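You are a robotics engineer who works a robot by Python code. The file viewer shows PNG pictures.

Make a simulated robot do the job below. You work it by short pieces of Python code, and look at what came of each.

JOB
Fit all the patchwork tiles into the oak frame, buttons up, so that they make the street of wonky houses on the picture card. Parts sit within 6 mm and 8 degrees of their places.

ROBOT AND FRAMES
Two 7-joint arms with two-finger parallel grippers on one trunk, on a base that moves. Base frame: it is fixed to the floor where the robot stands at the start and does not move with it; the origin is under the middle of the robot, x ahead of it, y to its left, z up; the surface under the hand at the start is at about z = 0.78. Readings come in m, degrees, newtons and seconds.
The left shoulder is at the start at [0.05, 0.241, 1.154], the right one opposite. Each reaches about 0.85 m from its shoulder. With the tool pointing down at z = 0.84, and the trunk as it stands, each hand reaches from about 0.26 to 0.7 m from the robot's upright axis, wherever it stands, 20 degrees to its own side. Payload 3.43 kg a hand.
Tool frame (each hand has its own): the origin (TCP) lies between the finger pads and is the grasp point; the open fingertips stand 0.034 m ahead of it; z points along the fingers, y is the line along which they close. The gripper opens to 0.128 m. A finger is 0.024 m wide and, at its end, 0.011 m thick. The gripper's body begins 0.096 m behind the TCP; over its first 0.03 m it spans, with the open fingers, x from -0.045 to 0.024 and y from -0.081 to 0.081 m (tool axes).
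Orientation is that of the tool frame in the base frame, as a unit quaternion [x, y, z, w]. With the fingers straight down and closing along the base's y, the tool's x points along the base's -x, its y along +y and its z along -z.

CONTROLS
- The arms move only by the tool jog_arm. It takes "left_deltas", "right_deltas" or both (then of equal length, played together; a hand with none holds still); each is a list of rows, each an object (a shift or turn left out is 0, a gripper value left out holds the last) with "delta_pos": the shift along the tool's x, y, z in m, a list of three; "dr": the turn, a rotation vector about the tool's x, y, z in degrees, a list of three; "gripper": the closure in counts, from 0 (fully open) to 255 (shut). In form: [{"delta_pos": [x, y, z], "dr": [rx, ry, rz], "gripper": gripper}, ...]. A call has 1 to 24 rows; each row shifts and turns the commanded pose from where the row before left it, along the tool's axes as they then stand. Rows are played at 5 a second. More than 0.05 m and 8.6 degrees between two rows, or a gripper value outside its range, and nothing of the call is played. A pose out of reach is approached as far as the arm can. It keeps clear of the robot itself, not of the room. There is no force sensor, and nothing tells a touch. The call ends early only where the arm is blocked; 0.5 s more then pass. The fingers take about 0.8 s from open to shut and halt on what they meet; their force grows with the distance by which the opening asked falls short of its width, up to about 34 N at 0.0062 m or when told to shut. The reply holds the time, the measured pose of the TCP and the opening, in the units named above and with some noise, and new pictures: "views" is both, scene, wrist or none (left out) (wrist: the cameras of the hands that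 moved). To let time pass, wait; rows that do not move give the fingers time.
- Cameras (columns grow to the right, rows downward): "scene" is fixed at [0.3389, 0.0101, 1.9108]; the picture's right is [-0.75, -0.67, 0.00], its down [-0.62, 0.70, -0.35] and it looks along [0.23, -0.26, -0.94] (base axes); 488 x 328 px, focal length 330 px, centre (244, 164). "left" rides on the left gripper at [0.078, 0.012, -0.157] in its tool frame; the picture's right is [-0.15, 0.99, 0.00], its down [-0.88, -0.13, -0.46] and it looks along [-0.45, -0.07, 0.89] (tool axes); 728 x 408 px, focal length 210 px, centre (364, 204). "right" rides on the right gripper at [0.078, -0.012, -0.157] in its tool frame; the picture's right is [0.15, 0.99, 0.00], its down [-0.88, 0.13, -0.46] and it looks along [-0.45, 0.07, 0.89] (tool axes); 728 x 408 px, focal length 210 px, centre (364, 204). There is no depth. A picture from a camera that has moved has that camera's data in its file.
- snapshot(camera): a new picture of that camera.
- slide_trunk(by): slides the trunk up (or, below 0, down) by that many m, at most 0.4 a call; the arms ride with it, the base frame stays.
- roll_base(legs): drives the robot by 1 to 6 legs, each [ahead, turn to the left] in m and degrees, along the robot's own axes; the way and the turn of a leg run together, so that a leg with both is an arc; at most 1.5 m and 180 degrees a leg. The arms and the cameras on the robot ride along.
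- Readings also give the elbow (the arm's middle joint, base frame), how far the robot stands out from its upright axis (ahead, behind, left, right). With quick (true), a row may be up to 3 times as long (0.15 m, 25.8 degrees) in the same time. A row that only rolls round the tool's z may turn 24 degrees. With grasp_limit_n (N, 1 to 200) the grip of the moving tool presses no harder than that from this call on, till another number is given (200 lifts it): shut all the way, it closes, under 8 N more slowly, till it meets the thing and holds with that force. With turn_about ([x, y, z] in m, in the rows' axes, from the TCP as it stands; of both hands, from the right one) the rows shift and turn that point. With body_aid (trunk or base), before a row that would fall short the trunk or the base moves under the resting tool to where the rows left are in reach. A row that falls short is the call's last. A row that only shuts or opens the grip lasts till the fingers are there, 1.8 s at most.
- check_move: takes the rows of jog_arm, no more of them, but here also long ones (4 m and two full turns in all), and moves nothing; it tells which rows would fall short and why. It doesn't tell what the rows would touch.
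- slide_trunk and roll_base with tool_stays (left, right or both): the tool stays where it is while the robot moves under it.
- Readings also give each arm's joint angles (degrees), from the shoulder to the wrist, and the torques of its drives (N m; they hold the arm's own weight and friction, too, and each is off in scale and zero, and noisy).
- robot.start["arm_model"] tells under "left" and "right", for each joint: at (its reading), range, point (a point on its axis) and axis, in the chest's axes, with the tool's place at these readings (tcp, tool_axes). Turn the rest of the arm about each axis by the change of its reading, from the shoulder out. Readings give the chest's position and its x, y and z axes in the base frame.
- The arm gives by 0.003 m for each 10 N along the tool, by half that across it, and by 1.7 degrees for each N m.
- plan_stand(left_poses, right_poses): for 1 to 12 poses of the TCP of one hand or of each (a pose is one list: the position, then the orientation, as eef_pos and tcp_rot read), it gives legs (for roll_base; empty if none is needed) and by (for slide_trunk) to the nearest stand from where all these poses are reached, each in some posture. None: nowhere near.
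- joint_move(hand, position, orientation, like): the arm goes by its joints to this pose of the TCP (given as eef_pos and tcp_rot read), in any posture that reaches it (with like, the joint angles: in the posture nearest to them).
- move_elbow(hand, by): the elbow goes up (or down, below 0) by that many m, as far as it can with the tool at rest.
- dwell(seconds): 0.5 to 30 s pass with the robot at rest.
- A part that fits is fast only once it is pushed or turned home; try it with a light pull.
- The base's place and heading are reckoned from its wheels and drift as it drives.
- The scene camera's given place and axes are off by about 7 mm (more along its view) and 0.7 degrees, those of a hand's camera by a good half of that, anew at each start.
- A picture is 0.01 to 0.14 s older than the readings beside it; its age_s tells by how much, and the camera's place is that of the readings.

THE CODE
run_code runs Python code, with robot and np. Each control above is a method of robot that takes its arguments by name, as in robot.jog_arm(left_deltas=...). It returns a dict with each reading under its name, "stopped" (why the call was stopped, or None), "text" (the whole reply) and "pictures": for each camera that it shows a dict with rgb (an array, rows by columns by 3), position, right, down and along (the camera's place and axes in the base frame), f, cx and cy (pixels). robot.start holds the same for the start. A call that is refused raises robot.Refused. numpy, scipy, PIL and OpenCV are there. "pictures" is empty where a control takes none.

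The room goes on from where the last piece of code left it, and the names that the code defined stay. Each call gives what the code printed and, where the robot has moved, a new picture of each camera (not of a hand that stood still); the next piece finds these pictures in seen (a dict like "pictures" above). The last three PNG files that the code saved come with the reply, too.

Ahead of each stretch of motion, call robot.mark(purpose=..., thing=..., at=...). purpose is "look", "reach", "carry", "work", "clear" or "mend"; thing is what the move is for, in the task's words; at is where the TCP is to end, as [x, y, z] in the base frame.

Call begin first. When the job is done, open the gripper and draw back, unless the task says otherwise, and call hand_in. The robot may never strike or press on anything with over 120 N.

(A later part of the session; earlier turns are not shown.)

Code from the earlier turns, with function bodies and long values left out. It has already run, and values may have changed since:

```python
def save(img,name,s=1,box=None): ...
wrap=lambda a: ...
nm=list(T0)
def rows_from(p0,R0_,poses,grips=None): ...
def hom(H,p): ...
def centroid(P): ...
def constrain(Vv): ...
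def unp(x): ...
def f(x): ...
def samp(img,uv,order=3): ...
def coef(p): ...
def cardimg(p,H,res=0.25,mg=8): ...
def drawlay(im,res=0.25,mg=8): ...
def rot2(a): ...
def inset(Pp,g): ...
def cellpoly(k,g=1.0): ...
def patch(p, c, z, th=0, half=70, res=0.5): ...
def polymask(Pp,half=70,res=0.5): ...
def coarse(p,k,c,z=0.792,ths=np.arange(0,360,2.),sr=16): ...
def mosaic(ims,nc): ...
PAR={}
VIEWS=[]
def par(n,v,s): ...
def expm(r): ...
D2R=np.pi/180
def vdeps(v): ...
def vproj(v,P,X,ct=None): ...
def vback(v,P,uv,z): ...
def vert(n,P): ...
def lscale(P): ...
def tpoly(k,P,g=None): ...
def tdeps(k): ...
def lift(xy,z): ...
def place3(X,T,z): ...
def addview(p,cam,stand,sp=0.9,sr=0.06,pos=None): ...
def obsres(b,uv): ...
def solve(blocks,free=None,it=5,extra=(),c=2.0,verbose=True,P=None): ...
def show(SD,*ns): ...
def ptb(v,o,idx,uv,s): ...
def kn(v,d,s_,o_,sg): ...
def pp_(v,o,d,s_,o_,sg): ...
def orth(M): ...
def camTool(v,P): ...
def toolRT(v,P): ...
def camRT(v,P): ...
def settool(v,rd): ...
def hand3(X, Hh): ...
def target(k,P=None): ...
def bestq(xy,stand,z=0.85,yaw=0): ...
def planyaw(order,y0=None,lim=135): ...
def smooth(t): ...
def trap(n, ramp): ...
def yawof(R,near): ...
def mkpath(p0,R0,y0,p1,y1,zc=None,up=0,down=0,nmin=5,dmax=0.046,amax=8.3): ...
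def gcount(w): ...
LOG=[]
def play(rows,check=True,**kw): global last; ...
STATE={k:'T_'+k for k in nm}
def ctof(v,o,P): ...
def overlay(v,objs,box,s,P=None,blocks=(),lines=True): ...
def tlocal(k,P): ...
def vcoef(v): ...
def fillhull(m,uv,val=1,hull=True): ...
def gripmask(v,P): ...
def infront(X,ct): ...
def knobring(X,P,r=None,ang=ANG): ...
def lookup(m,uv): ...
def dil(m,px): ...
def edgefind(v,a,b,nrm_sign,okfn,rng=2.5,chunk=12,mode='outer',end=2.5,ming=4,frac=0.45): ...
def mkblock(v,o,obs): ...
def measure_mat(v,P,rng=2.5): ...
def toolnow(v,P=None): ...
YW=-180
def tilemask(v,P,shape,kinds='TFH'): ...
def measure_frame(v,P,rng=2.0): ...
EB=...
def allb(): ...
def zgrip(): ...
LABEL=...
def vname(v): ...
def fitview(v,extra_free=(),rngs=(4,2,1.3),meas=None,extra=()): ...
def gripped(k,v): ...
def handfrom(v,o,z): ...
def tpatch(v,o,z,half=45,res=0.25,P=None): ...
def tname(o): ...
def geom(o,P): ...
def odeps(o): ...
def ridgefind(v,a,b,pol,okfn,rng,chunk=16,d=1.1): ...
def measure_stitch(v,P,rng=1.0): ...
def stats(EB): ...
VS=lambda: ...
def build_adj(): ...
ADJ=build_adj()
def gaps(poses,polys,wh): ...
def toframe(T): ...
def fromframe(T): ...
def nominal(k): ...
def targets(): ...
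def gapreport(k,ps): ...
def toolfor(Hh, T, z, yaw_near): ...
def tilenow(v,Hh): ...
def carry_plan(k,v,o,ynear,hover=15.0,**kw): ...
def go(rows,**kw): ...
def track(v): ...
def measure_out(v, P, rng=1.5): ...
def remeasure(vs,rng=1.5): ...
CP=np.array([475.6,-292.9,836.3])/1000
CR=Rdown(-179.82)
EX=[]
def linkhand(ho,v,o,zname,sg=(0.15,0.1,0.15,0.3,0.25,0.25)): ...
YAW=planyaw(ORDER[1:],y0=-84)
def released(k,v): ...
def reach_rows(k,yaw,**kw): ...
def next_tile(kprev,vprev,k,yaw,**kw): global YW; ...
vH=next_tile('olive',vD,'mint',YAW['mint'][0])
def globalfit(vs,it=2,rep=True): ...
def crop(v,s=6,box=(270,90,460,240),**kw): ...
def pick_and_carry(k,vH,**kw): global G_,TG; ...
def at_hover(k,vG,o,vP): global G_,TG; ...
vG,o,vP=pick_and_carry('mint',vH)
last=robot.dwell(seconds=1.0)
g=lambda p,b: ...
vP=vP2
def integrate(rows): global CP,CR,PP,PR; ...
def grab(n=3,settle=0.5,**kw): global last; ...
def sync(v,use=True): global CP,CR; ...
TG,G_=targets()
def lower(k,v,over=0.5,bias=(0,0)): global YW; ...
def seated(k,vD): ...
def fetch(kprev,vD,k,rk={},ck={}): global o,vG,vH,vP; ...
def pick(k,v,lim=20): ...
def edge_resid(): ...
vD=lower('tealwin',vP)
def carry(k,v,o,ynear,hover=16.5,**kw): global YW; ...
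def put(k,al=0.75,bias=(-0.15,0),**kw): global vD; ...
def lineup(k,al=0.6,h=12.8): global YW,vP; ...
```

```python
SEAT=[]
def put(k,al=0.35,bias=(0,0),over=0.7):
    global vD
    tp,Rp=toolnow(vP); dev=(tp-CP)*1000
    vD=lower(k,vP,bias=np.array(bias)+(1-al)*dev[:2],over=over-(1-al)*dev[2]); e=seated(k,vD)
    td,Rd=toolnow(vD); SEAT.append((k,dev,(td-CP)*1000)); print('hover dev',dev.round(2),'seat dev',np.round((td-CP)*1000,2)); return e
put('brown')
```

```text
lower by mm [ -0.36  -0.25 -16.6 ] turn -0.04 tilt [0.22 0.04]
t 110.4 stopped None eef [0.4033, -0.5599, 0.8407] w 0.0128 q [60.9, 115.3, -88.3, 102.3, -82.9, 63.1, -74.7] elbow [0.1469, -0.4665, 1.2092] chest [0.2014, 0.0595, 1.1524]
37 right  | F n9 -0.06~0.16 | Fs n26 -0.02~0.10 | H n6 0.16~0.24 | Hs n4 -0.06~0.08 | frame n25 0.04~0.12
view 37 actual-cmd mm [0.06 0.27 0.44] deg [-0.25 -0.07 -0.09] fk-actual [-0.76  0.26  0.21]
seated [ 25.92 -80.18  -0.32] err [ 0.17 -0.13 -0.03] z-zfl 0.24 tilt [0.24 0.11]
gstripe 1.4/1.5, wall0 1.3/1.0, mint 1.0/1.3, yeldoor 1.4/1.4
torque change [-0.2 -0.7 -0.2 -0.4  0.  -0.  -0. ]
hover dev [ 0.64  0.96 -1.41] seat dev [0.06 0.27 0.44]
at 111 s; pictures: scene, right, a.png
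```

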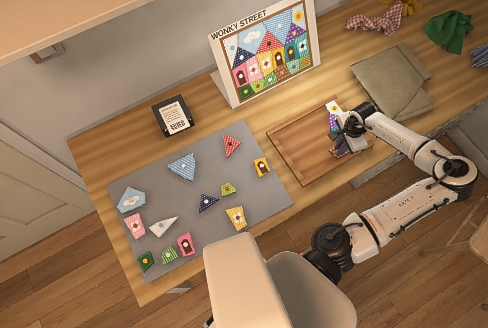

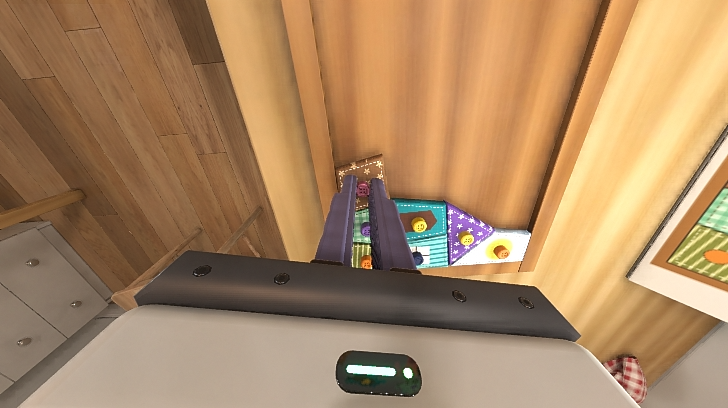

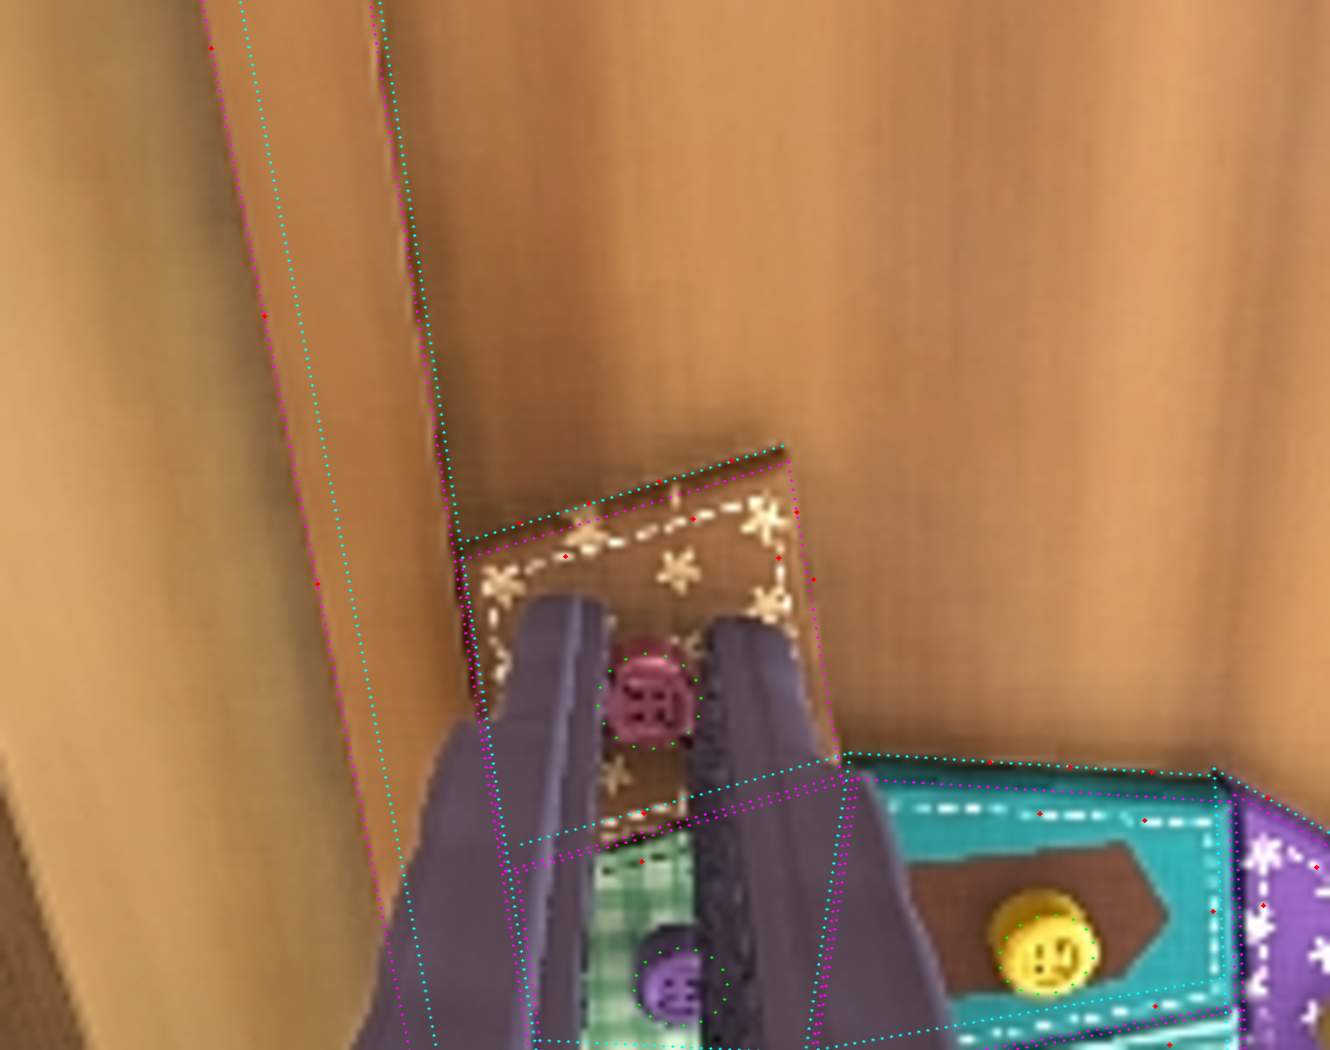

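```python
fetch('brown',vD,'yeldoor')
```

```text
rows 10 every row is in reach
t 111.6 stopped None eef [0.4033, -0.5598, 0.8406] w 0.0279 q [60.9, 115.3, -88.4, 102.3, -82.8, 63.1, -74.7] elbow [0.1469, -0.4665, 1.2092] chest [0.2014, 0.0594, 1.1524]
t 114.0 stopped None eef [0.5764, -0.3288, 0.8532] w 0.0279 q [61.6, 78.6, -70.8, 114.2, -98.4, 84.5, -7.3] elbow [0.3236, -0.4827, 1.1212] chest [0.2013, 0.0601, 1.155]
38 right  | T n68 -0.01~0.23 | Ts n51 0.00~0.08 | frame n6 -0.04~0.24
view 38 actual-cmd mm [1.68 0.98 0.46] deg [ 0.04  0.13 -0.1 ] fk-actual [-0.69  0.84  1.09]
rms 0.696 n 5307 N 511 last step 0.0012
pick correction mm [ -0.89  -0.52 -18.24]
t 116.9 stopped None eef [0.5743, -0.3314, 0.8356] w 0.013 q [59.6, 78.6, -71.8, 113.4, -99.9, 81.8, -7.9] elbow [0.3208, -0.4827, 1.1225] chest [0.2012, 0.0601, 1.155]
39 right  | T n66 -0.06~0.21 | Ts n49 -0.01~0.06 | frame n6 0.04~0.13
tool err vs goal [ 0.48 -2.19  0.66] tilt [-0.19  0.04] tile moved [ 1.29 -1.59 -0.06] sd [0.11 0.09 0.22]
view 39 actual-cmd mm [ 1.28 -1.72  0.88] deg [ 0.04  0.19 -0.08] fk-actual [-0.52  0.4   1.45]
in hand [ 1.11  0.22 48.19 25.69  0.16  0.12] goal [ 0.4558 -0.5764  0.8561] yaw -133.36 rows 12
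t 119.8 stopped None eef [0.4571, -0.5756, 0.8556] w 0.013 q [58.5, 106.7, -79.4, 93.1, -82.2, 70.0, -61.1] elbow [0.1896, -0.4861, 1.1941] chest [0.2024, 0.0595, 1.1535]
40 right  | F n10 0.03~0.21 | Fs n17 -0.02~0.10 | H n7 -0.27~0.47 | Hs n7 0.03~0.07 | frame n33 -0.01~0.15
rms 0.695 n 5508 N 532 last step 0.0012
zmat 787.32 zfl 791.35 LS [278.47 209.01] gap [0.57] fsz [280.59 210.51  19.4 ] fT [ 487.76 -559.39 -107.32] m [-0.13  0.5   2.71  0.17  0.3   0.32]
view 40 actual-cmd mm [1.47 0.5  0.13] deg [-0.25  0.25 -0.19] fk-actual [0.53 0.29 1.09]
slip [-0.06  0.04 -0.04  0.09 -0.02 -0.07] sd turn 0.22
now [ 24.25 -23.58  -0.36] 808.1 target [ 24.86 -24.74  -0.36] min gap all 0.50
planned brown 1.3/1.3, yelwin 1.2/1.4, tealdoor 1.2/1.7, red 1.4/1.3
at 120 s; pictures: scene, right, b.png
```

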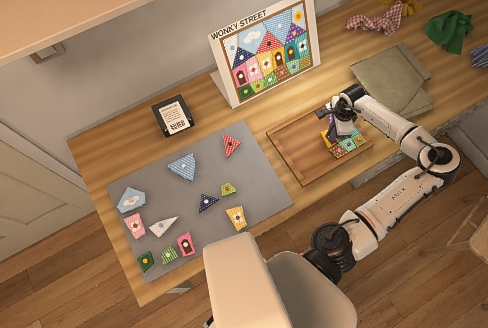

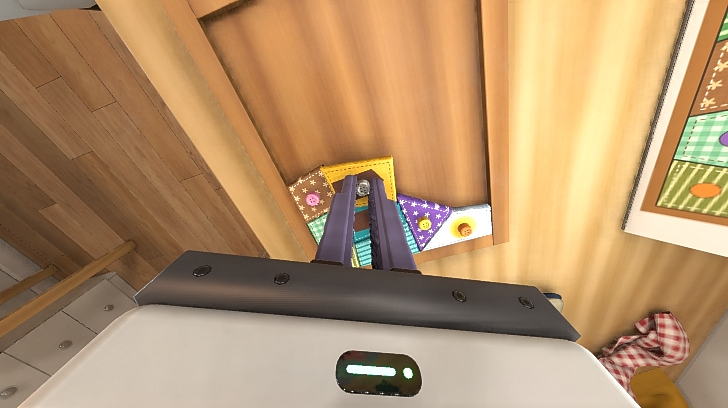

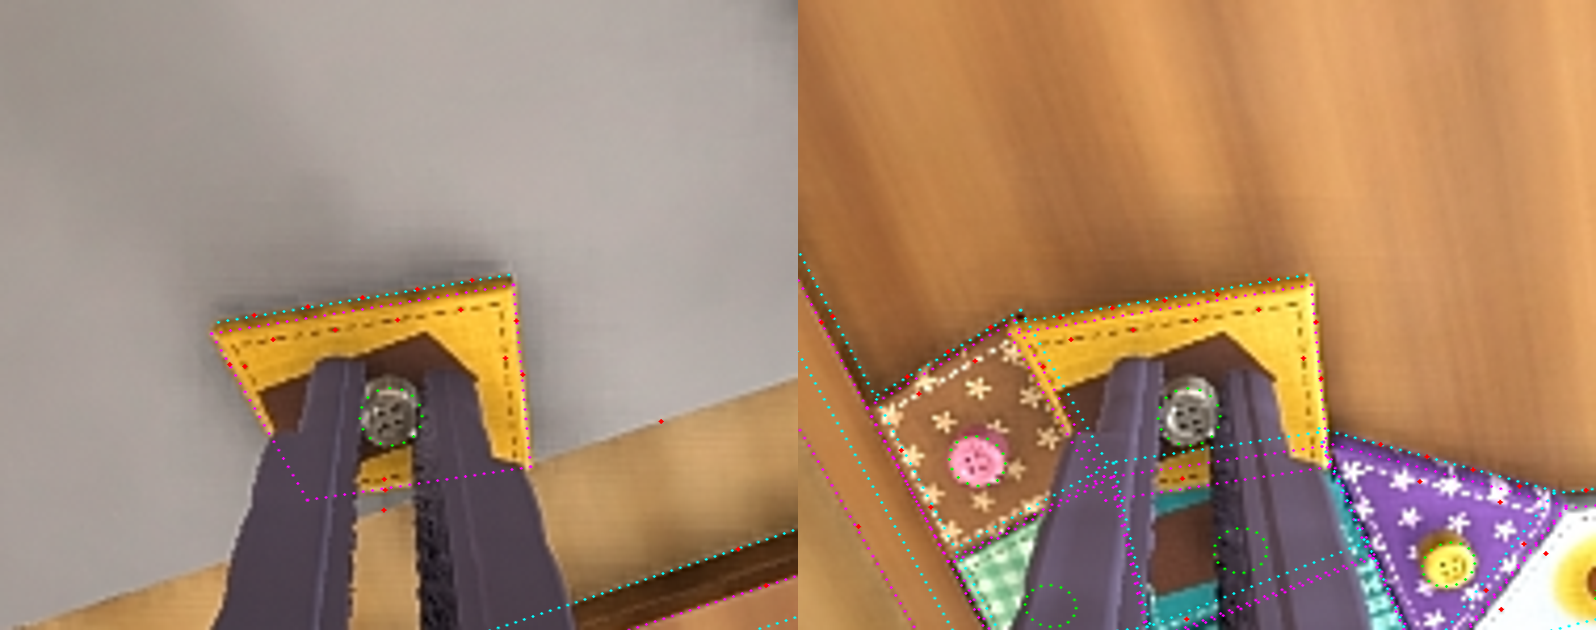

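```python
_sync=sync
def sync(v,use=True):
    global CP
    _sync(v,use); r_=sync.res[:,:3]; w=0.8**np.arange(len(r_))[::-1]; CP=CP+(w@r_)/(w.sum()+2.0)/1000
_sync.__globals__  # same namespace
def _fix():
    pass
sync(vP); print(sync.res.round(2)[-6:]); put('yeldoor',al=0.3)
```

```text
[[-0.48 -0.34 -0.55 -0.06 -0.29  0.18]
 [ 0.72 -1.09  0.32 -0.16 -0.28  0.18]
 [ 0.4   0.97 -1.55 -0.18 -0.12 -0.06]
 [ 1.48  1.01  0.39  0.04  0.12 -0.09]
 [ 1.16 -1.65  0.81  0.04  0.18 -0.07]
 [ 1.39  0.49  0.11 -0.25  0.24 -0.2 ]]
lower by mm [ -0.68   0.14 -17.36] turn 0.0 tilt [0.11 0.32]
t 121.5 stopped None eef [0.4548, -0.5768, 0.8401] w 0.013 q [57.5, 105.9, -81.5, 92.2, -82.0, 67.1, -61.6] elbow [0.1938, -0.4832, 1.1912] chest [0.2024, 0.0596, 1.1536]
41 right  | F n10 -0.03~0.18 | Fs n19 -0.07~0.14 | H n7 0.26~0.39 | Hs n7 0.08~0.13 | frame n33 0.04~0.16
view 41 actual-cmd mm [-0.68 -1.68  0.74] deg [-0.23  0.19 -0.18] fk-actual [0.35 0.38 1.15]
seated [ 26.87 -25.07  -0.34] err [ 2.01 -0.33  0.02] z-zfl 0.01 tilt [0.06 0.3 ]
brown 0.8/0.8, yelwin 3.2/3.4, tealdoor -0.8/-0.3, red 1.5/1.3
torque change [-0.2  0.9 -0.4 -0.1  0.  -0.1 -0. ]
hover dev [0.87 0.54 0.08] seat dev [-0.68 -1.68  0.74]
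at 122 s; pictures: scene, right, a.png
```

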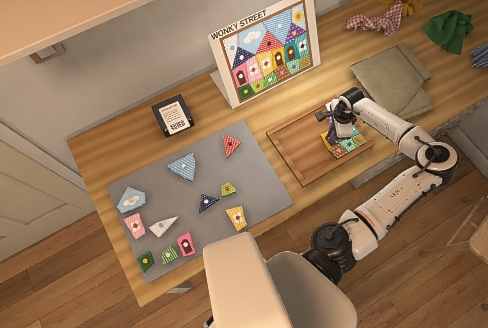

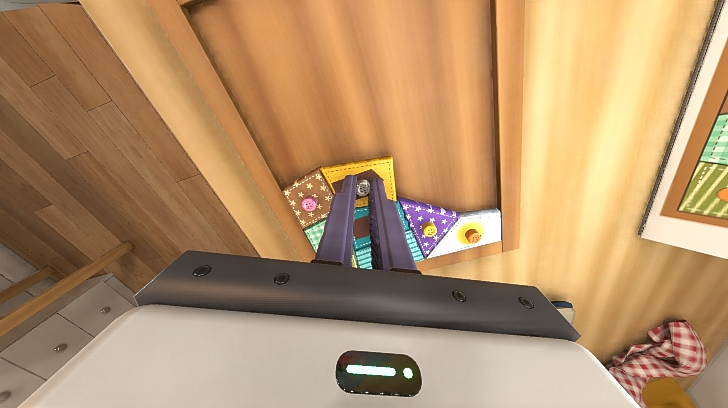

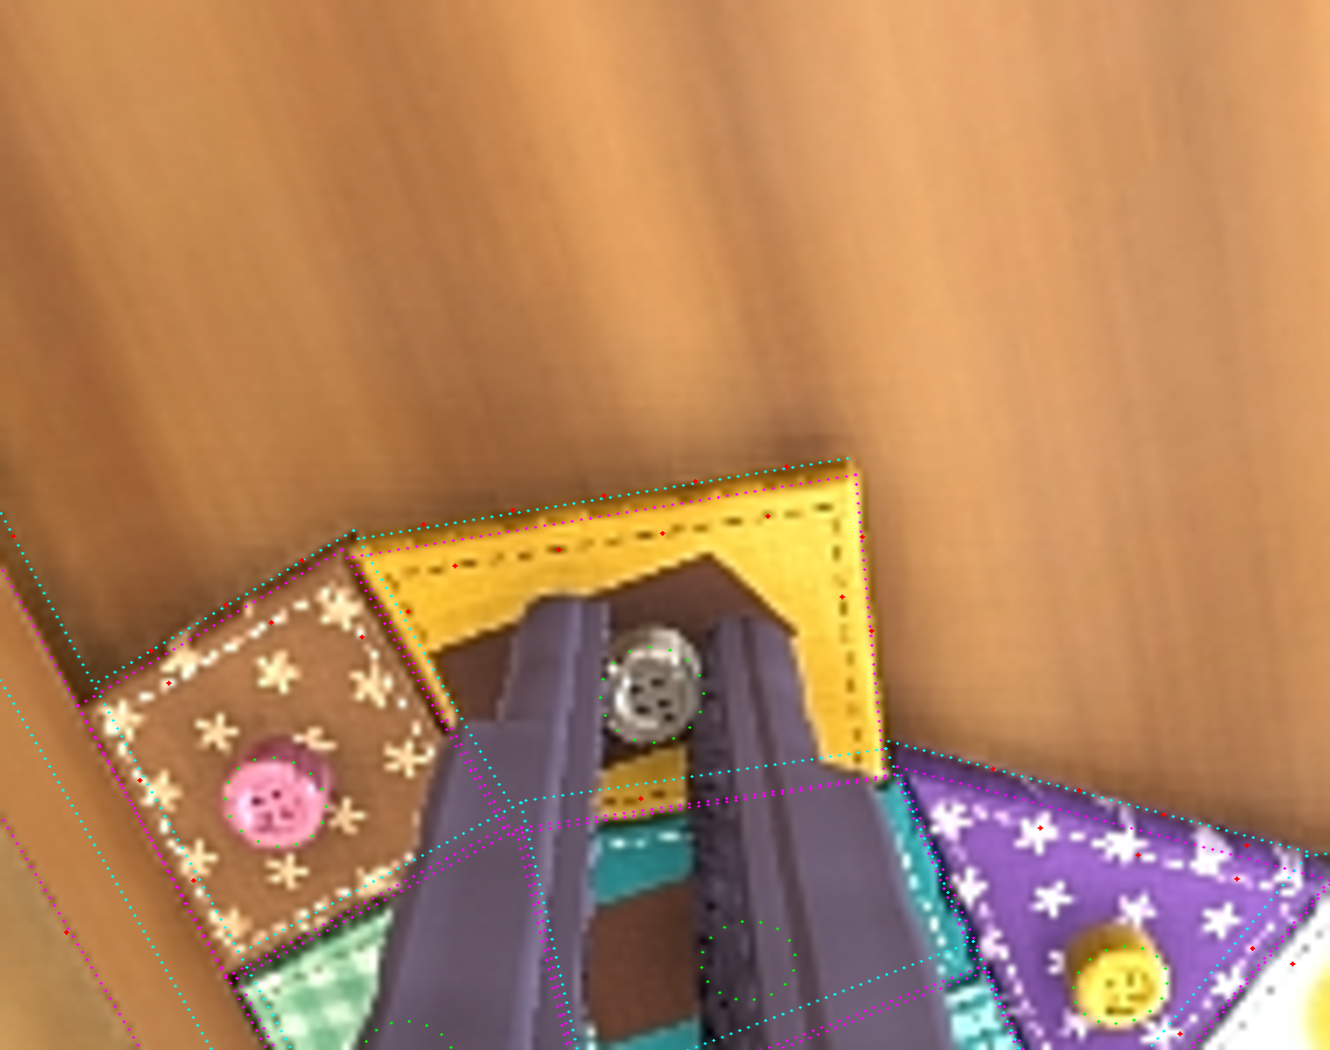

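```python
vD0=vD
for s_ in(1.0,2.0):
    v=grab(settle=s_,goal=vD0['goal']); fitview(v,rngs=(2,1.2)); track(v); print(last['right_joint angles'],last['right_joint torques'],last['right_eef_pos'])
    del EB[v['id']]
for l in LOG[-3:]: print(l['right_joint angles'],l['right_joint torques'])
save(crop(v,10,box=(310,140,450,250),lines=False),'a.png')
```

```text
42 right  | F n10 -0.08~0.21 | Fs n19 -0.08~0.14 | H n7 0.26~0.38 | Hs n7 0.08~0.13 | frame n33 0.05~0.19
view 42 actual-cmd mm [-0.67 -1.72  0.85] deg [-0.22  0.18 -0.2 ] fk-actual [0.33 0.42 1.03]
[57.5, 105.9, -81.5, 92.2, -82.0, 67.1, -61.5] [2.89, 8.12, 5.63, -0.88, 0.02, -0.07, -0.05] [0.4547, -0.577, 0.8402]
43 right  | F n10 -0.05~0.12 | Fs n19 -0.07~0.14 | H n7 0.27~0.39 | Hs n7 0.08~0.13 | frame n33 0.06~0.17
view 43 actual-cmd mm [-0.64 -1.68  0.81] deg [-0.22  0.18 -0.19] fk-actual [0.3  0.38 1.07]
[57.5, 105.9, -81.5, 92.2, -82.0, 67.1, -61.5] [2.94, 8.18, 5.62, -0.84, 0.02, -0.08, -0.03] [0.4548, -0.5769, 0.8402]
[59.6, 78.6, -71.8, 113.4, -99.9, 81.8, -7.9] [7.91, 5.36, 5.83, 0.7, 0.06, -0.07, -0.09]
[58.5, 106.7, -79.4, 93.1, -82.2, 70.0, -61.1] [2.95, 7.79, 5.9, -0.92, 0.02, 0.02, -0.05]
[57.5, 105.9, -81.5, 92.2, -82.0, 67.1, -61.6] [2.71, 8.64, 5.52, -1.0, 0.07, -0.11, -0.09]
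at 125 s; pictures: scene, a.png
```

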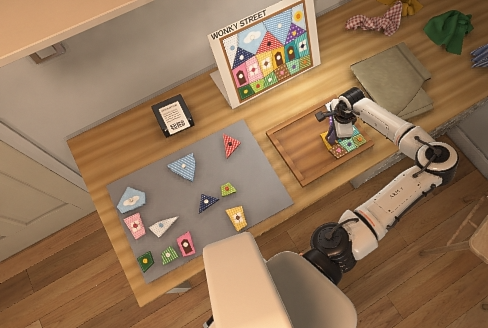

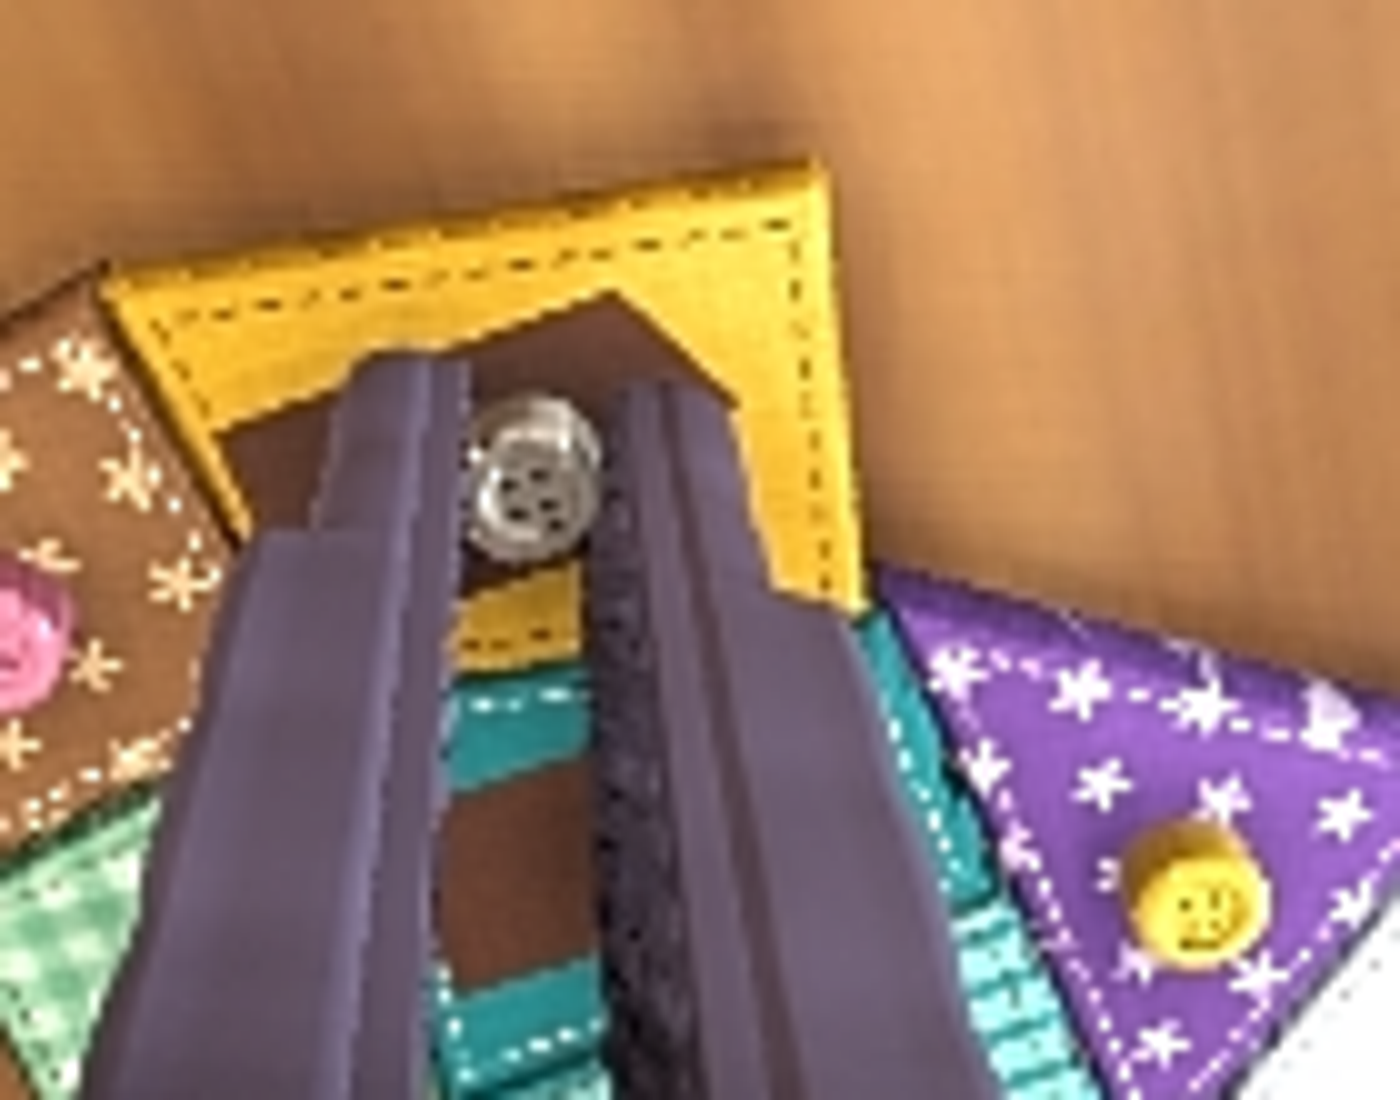

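```python
NB={k:set() for k in nm}
for a in ADJ:
    if a[4]!='wall': NB[a[0]].add(a[4]); NB[a[4]].add(a[0])
def loosen(k,v,thr=0.3):
    ps={q:toframe(PAR[o_]) for q,o_ in STATE.items() if o_[0]=='F'}; ps[k]=toframe(tilenow(v,PAR[STATE[k]])[0])
    g=gaps(ps,{q:tpoly(q,PAR) for q in ps},PAR['fsz'][:2]); hit={(a[4] if a[0]==k else a[0]) for a,x in zip(ADJ,g) if k in(a[0],a[4]) and a[4]!='wall' and np.nanmin(np.r_[x,9])<thr}
    mv={q:0.7 for q in hit}
    for q in hit:
        for q2 in NB[q]:
            if q2 in ps and q2!=k: mv.setdefault(q2,0.35)
    for q,sg in mv.items():
        old=STATE[q]; new='F_%s#%dm'%(q,v['id']); par(new,PAR[old],[3,3,6]); STATE[q]=new; v['state'][q]=new
        EX.append(([old,new],(lambda P,old=old,new=new,sg=sg:(P[new]-P[old])/sg)))
    if mv: print('may have moved',mv); remeasure([v],1.8)
def fetch(kprev,vD,k,rk={},ck={}):
    global vH,vG,o,vP
    loosen(kprev,vD); sync(vD,use=False)
    vH=next_tile(kprev,vD,k,YAW[k][0],**rk); fitview(vH); track(vH)
    vG,o,vP=pick_and_carry(k,vH,**ck); at_hover(k,vG,o,vP)
def at_hover(k,vG,o,vP):
    global TG,G_
    ho=STATE[k]; e=linkhand(ho,vG,o,'zmat' if o[0]=='T' else 'zfl'); fitview(vP,[ho],extra=[e]); remeasure([vP],2.2); SD=globalfit([vG,vP]); track(vP); sync(vP)
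    print('slip',np.round(PAR[ho]-handfrom(vG,o,PAR['zmat' if o[0]=='T' else 'zfl'][0]),2),'sd turn %.2f'%SD[ho][3])
    TG,G_=targets(); T,z,tl=tilenow(vP,PAR[ho]); print('now',toframe(T).round(2),round(z,1),'target',TG[k].round(2)); print('planned',gapreport(k,TG))
    print('placed vs even layout',{q:(TG[q]-nominal(q)).round(1).tolist() for q,o_ in STATE.items() if o_[0]=='F'})
    save(np.hstack([crop(vG,4.2,blocks=EB[vG['id']]),crop(vP,4.2,blocks=EB[vP['id']])]),'b.png')
fetch('yeldoor',vD0,'bstripe')
```

```text
may have moved {'tealdoor': 0.7, 'mint': 0.35, 'purple': 0.35, 'tealwin': 0.35}
rows 18 every row is in reach
t 125.8 stopped None eef [0.4546, -0.5772, 0.8402] w 0.0277 q [57.6, 106.1, -81.7, 92.0, -81.4, 66.7, -62.1] elbow [0.1922, -0.4848, 1.1926] chest [0.2024, 0.0595, 1.1535]
t 129.8 stopped None eef [0.7829, -0.1409, 0.8541] w 0.0277 q [74.4, 25.4, -73.1, 63.8, -107.1, 92.7, 6.2] elbow [0.5267, -0.2994, 1.0811] chest [0.2011, 0.0602, 1.1534]
44 right  | T n97 -0.01~0.28 | Ts n59 0.06~0.17
view 44 actual-cmd mm [-0.41 -1.19  0.66] deg [-0.02 -0.05  0.14] fk-actual [-0.69  0.59 -0.08]
rms 0.697 n 5748 N 559 last step 0.0033
pick correction mm [  0.22   0.72 -18.44]
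t 132.7 stopped None eef [0.7834, -0.1385, 0.8345] w 0.0127 q [72.8, 24.9, -73.8, 62.8, -107.9, 90.6, 5.9] elbow [0.5268, -0.2987, 1.0745] chest [0.2011, 0.0602, 1.1534]
45 right  | T n92 0.06~0.27 | Ts n60 0.03~0.15
tool err vs goal [-0.3   0.36 -0.51] tilt [-0.01 -0.13] tile moved [-0.12  0.41 -0.1 ] sd [0.1  0.13 0.12]
view 45 actual-cmd mm [-0.45 -0.13 -0.24] deg [-0.13  0.01  0.14] fk-actual [-0.81  0.1  -0.8 ]
in hand [ 0.24 -0.04 47.04 41.06 -0.11  0.08] goal [ 0.54   -0.6268  0.8549] yaw -148.55 rows 20
t 137.0 stopped None eef [0.5396, -0.6263, 0.8552] w 0.0127 q [56.7, 87.6, -67.4, 65.1, -86.9, 80.0, -54.7] elbow [0.2769, -0.4927, 1.1414] chest [0.2013, 0.0602, 1.1534]
46 right  | F n8 -0.28~0.76 | Fs n23 -0.06~0.09 | H n6 0.01~0.13 | Hs n11 -0.01~0.08 | frame n32 -0.03~0.26
rms 0.699 n 5990 N 580 last step 0.0369
zmat 787.30 zfl 791.34 LS [279.01 209.33] gap [0.62] fsz [280.65 210.55  19.41] fT [ 487.76 -559.39 -107.32] m [-0.14  0.48  2.72  0.17  0.3   0.32]
view 46 actual-cmd mm [-0.47 -0.78  0.49] deg [-0.11  0.2  -0.27] fk-actual [-1.15  0.16 -0.45]
slip [ 0.06  0.02  0.01 -0.01 -0.   -0.05] sd turn 0.11
now [49.54 69.82 -0.46] 808.3 target [48.61 70.08 -0.18]
planned red 1.1/1.1, purple 1.2/0.9, cloud 1.3/1.3, sun 1.5/1.4, wall2 1.1/0.8
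placed vs even layout {'purple': [-1.0, 0.1, -0.4], 'mint': [0.2, 1.0, -0.6], 'tealdoor': [1.3, 0.6, -0.6], 'brown': [0.2, -0.1, -0.2], 'yeldoor': [1.9, -0.4, -0.4], 'sun': [-0.6, -1.0, -0.1], 'tealwin': [0.1, 0.5, -1.2], 'olive': [0.1, 0.3, 1.4]}
at 138 s; pictures: scene, right, b.png
```

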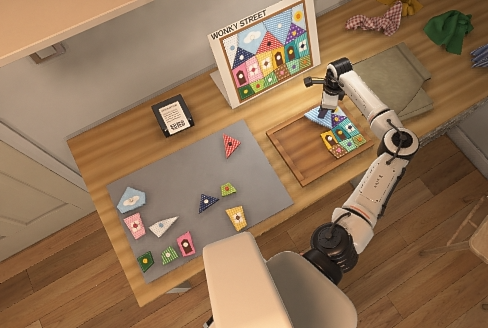

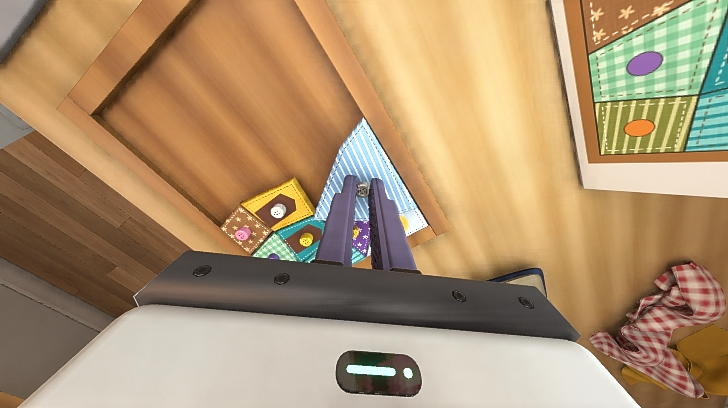

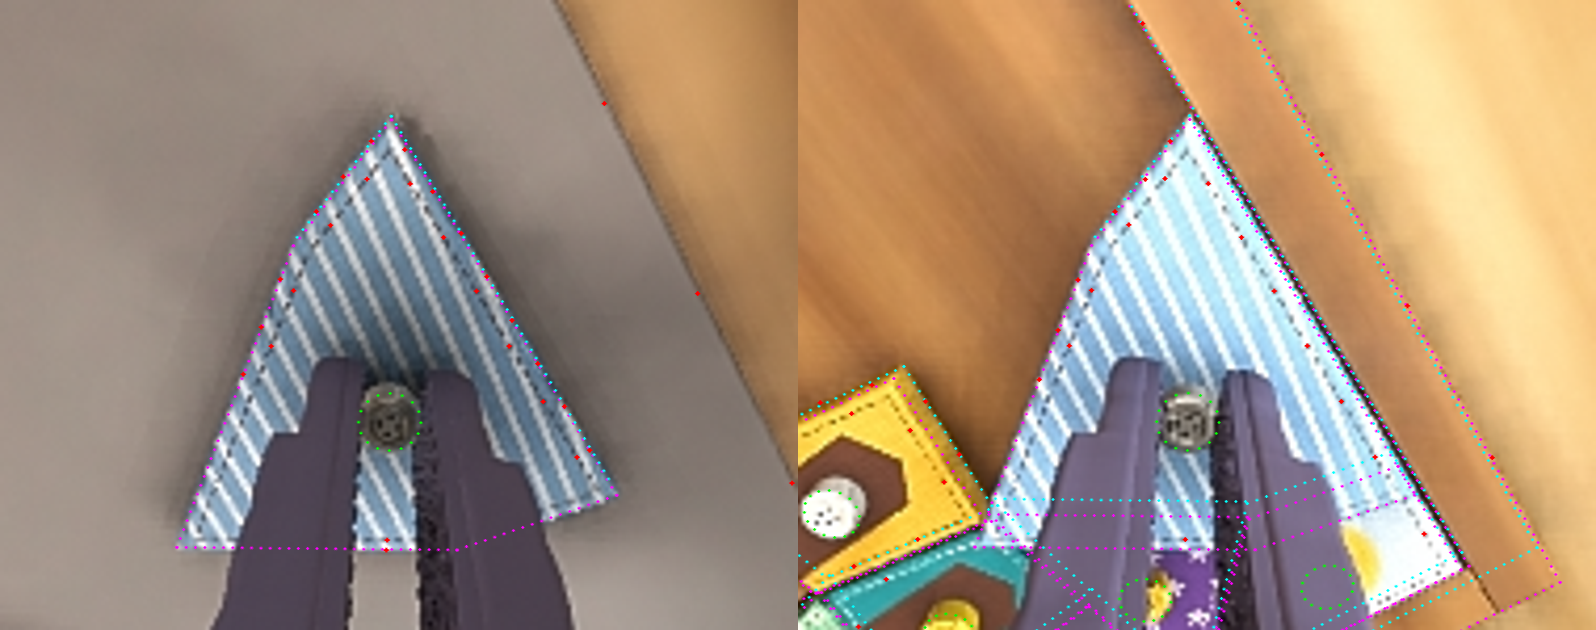

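```python
def entry(k,rad=1.5):
    ps={q:TG[q] for q,o_ in STATE.items() if o_[0]=='F'}; polys={q:tpoly(q,PAR) for q in nm}; sel=[i for i,a in enumerate(ADJ) if k in(a[0],a[4])]; best=None
    for dx in np.arange(-rad,rad+.01,0.25):
        for dy in np.arange(-rad,rad+.01,0.25):
            if np.hypot(dx,dy)>rad+.01: continue
            g=gaps({**ps,k:TG[k]+[dx,dy,0]},polys,PAR['fsz'][:2])[sel]; g=g[~np.isnan(g)]
            c=np.exp(-g/0.6).sum()+0.004*(dx*dx+dy*dy)
            if best is None or c<best[0]: best=(c,np.array([dx,dy]),g.min() if len(g) else 9)
    print('entry offset',best[1],'min gap there %.2f'%best[2]); return rot2(PAR['fT'][2])@best[1]
def lower(k,v,over=0.5,bias=(0,0)):
    global YW
    ho=STATE[k]; T,z,tl=tilenow(v,PAR[ho]); Tg=fromframe(TG[k]); d=np.r_[Tg[:2]-T[:2]+bias,PAR['zfl'][0]-over-z]/1000; dy=float(wrap(Tg[2]-T[2]))
    en=np.r_[entry(k),0]/1000
    print('lower by mm',np.round(d*1000,2),'turn',round(dy,2),'tilt',np.round(tl,2))
    H_=-d[2]*1000; f1=max(0.0,min(2.0,H_-15))/H_
    sl=[0.85,1,1,1,1,1]; se=[0.85,1,1,0.8,0.2,0]; sz=[f1+(1-f1)*x for x in(0,0.17,0.45,0.72,0.92,1)]
    ps_=[(CP+d*[a,a,b]+en*e,expm(np.array([0,0,dy*a*D2R]))@CR) for a,b,e in zip(sl,sz,se)]
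    robot.mark(purpose='carry',thing=LABEL[k],at=ps_[-1][0].tolist())
    go(rows_from(CP,CR,ps_)); YW+=dy
    return grab(goal=ps_[-1][0])
put('bstripe',al=0.3)
```

```text
entry offset [-1.25 -0.75] min gap there 1.51
lower by mm [  0.27   0.35 -17.37] turn 0.28 tilt [ 0.23 -0.  ]
t 138.9 stopped None eef [0.5404, -0.6267, 0.8384] w 0.0127 q [55.0, 86.9, -68.4, 64.6, -86.0, 77.4, -55.2] elbow [0.2814, -0.4905, 1.1396] chest [0.2011, 0.0602, 1.1534]
47 right  | F n9 -0.19~0.67 | Fs n20 0.01~0.08 | H n6 -0.67~0.99 | Hs n11 0.01~0.07 | frame n31 -0.06~0.18
view 47 actual-cmd mm [-0.29 -0.02  0.64] deg [-0.06  0.18 -0.11] fk-actual [-0.38  0.66 -0.14]
seated [48.47 69.84 -0.03] err [-0.14 -0.23  0.15] z-zfl -0.17 tilt [ 0.23 -0.04]
red 1.0/0.8, purple 1.2/0.7, cloud 1.0/1.0, sun 1.6/1.6, wall2 1.2/1.2
torque change [-0.4  0.2 -0.4  0.   0.  -0.  -0. ]
hover dev [-0.35 -0.66  0.37] seat dev [-0.29 -0.02  0.64]
at 139 s; pictures: scene, right, a.png
```

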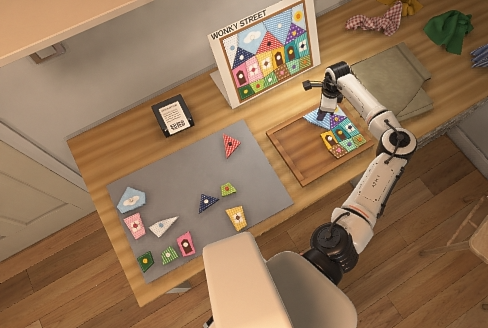

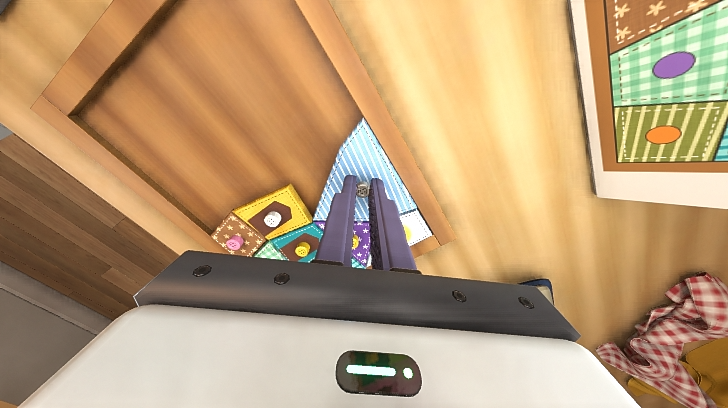

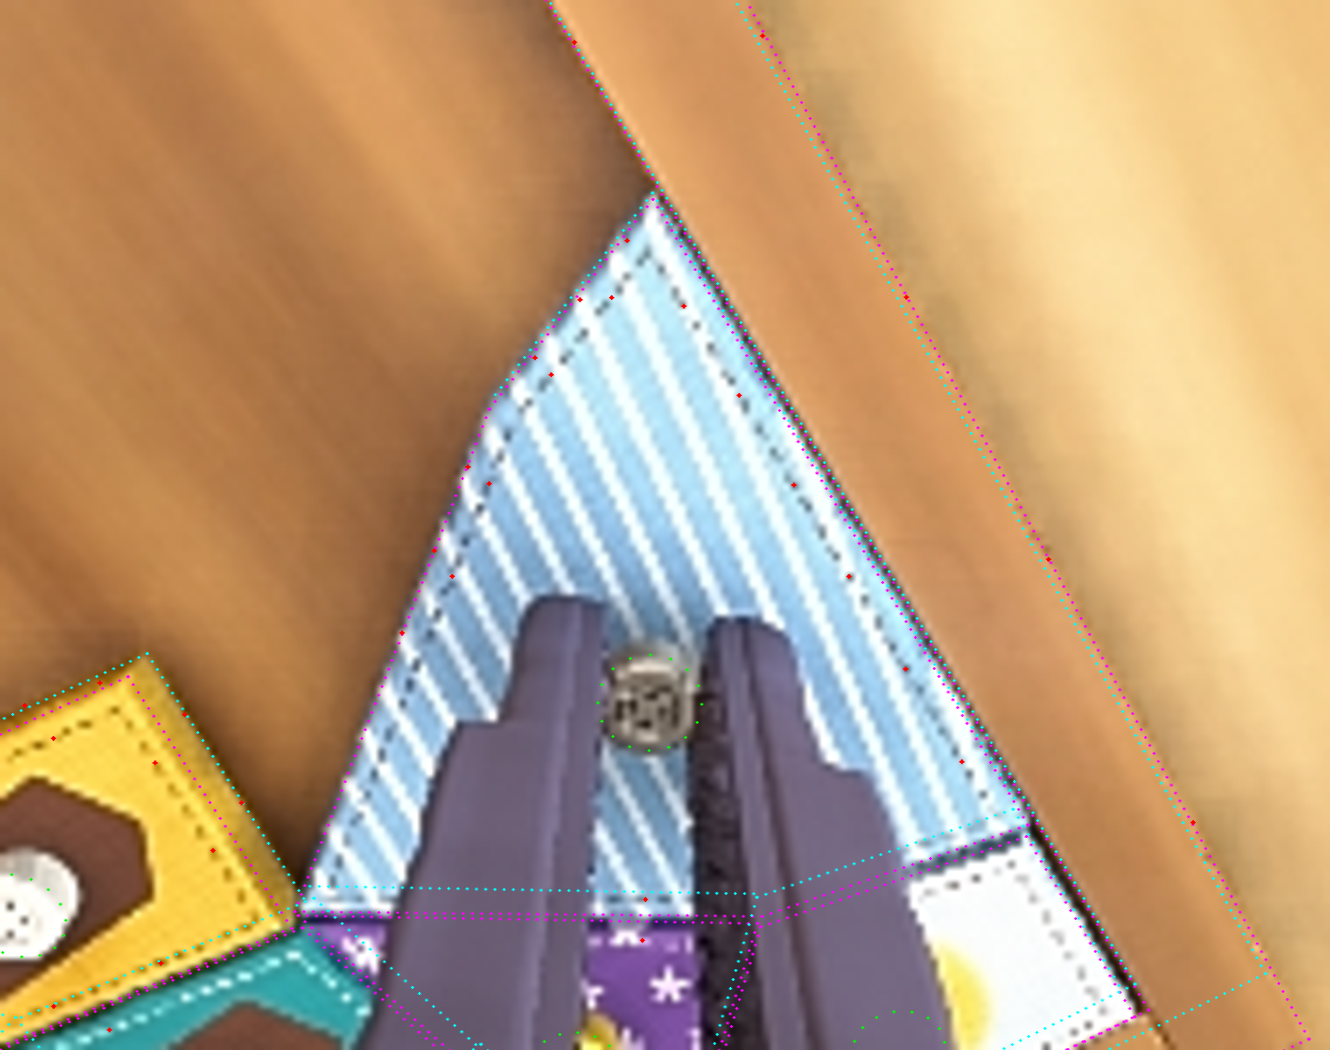

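```python
fetch('bstripe',vD,'red')
```

```text
rows 12 every row is in reach
t 140.2 stopped None eef [0.5397, -0.6256, 0.8373] w 0.0278 q [54.9, 86.9, -68.5, 64.6, -85.9, 77.2, -55.2] elbow [0.2814, -0.4905, 1.1396] chest [0.2011, 0.0603, 1.1534]
t 143.0 stopped None eef [0.7197, -0.3157, 0.8518] w 0.0278 q [67.4, 53.0, -67.8, 80.1, -103.9, 91.3, 10.4] elbow [0.4352, -0.4196, 1.0843] chest [0.2017, 0.0598, 1.1555]
48 right  | T n52 0.09~0.24 | Ts n24 0.01~0.14
view 48 actual-cmd mm [ 1.03  0.12 -1.52] deg [ 0.03 -0.13  0.17] fk-actual [0.36 0.58 0.87]
rms 0.7 n 6152 N 595 last step 0.0145
pick correction mm [ -0.61  -0.06 -17.13]
t 146.1 stopped None eef [0.7176, -0.3155, 0.8359] w 0.0127 q [65.7, 53.1, -68.2, 80.3, -104.5, 89.3, 10.5] elbow [0.4336, -0.4206, 1.0783] chest [0.2017, 0.0598, 1.1555]
49 right  | T n44 0.09~0.26 | Ts n21 0.02~0.12
tool err vs goal [-1.75  0.49  0.18] tilt [ 0.21 -0.01] tile moved [-3.28  0.57 -1.16] sd [0.23 0.22 0.26]
view 49 actual-cmd mm [-1.31  0.54 -0.47] deg [-0.01 -0.21  0.17] fk-actual [0.23 0.41 0.87]
Traceback (most recent call last):
  File "code63", line 2, in <module>
    fetch('bstripe',vD,'red')
    ~~~~~^^^^^^^^^^^^^^^^^^^^
  File "code61", line 20, in fetch
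    vG,o,vP=pick_and_carry(k,vH,**ck); at_hover(k,vG,o,vP)
            ~~~~~~~~~~~~~~^^^^^^^^^^^
  File "code42", line 23, in pick_and_carry
    assert np.abs(PAR[o]-PAR[vH['state'][k]])[:2].max()<2.5
           ^^^^^^^^^^^^^^^^^^^^^^^^^^^^^^^^^^^^^^^^^^^^^^^^
AssertionError
at 146 s; pictures: scene, right
```

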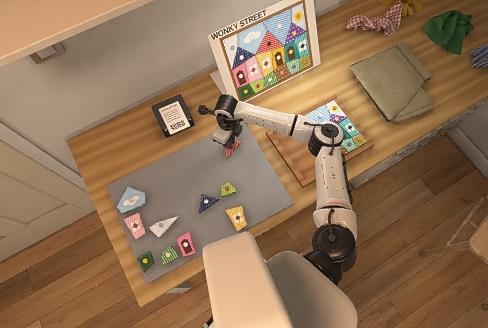

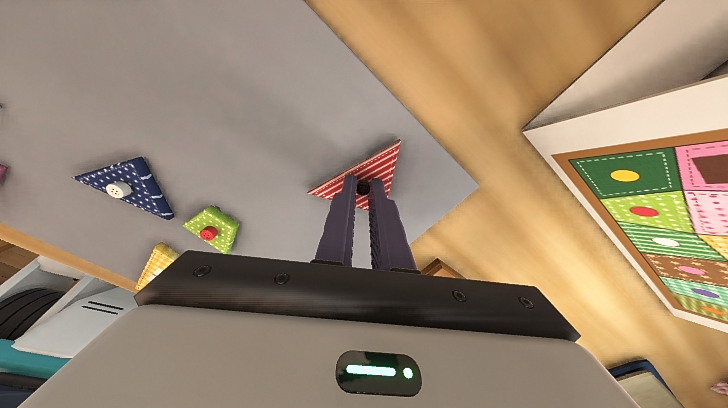

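```python
vG=VIEWS[-1]; o=vG['state']['red']
save(np.vstack([np.hstack([crop(vH,7,box=(300,125,415,225),blocks=EB[vH['id']]),crop(vG,7,box=(300,125,415,225),blocks=EB[vG['id']])]),np.hstack([crop(vH,7,box=(300,125,415,225),lines=False),crop(vG,7,box=(300,125,415,225),lines=False)])]),'a.png')
print(handfrom(vG,o,PAR['zmat'][0]))
```

```text
[ -1.6383  -0.4865  47.756  -44.7194  -0.0546  -0.2023]
at 146 s; pictures: a.png
```

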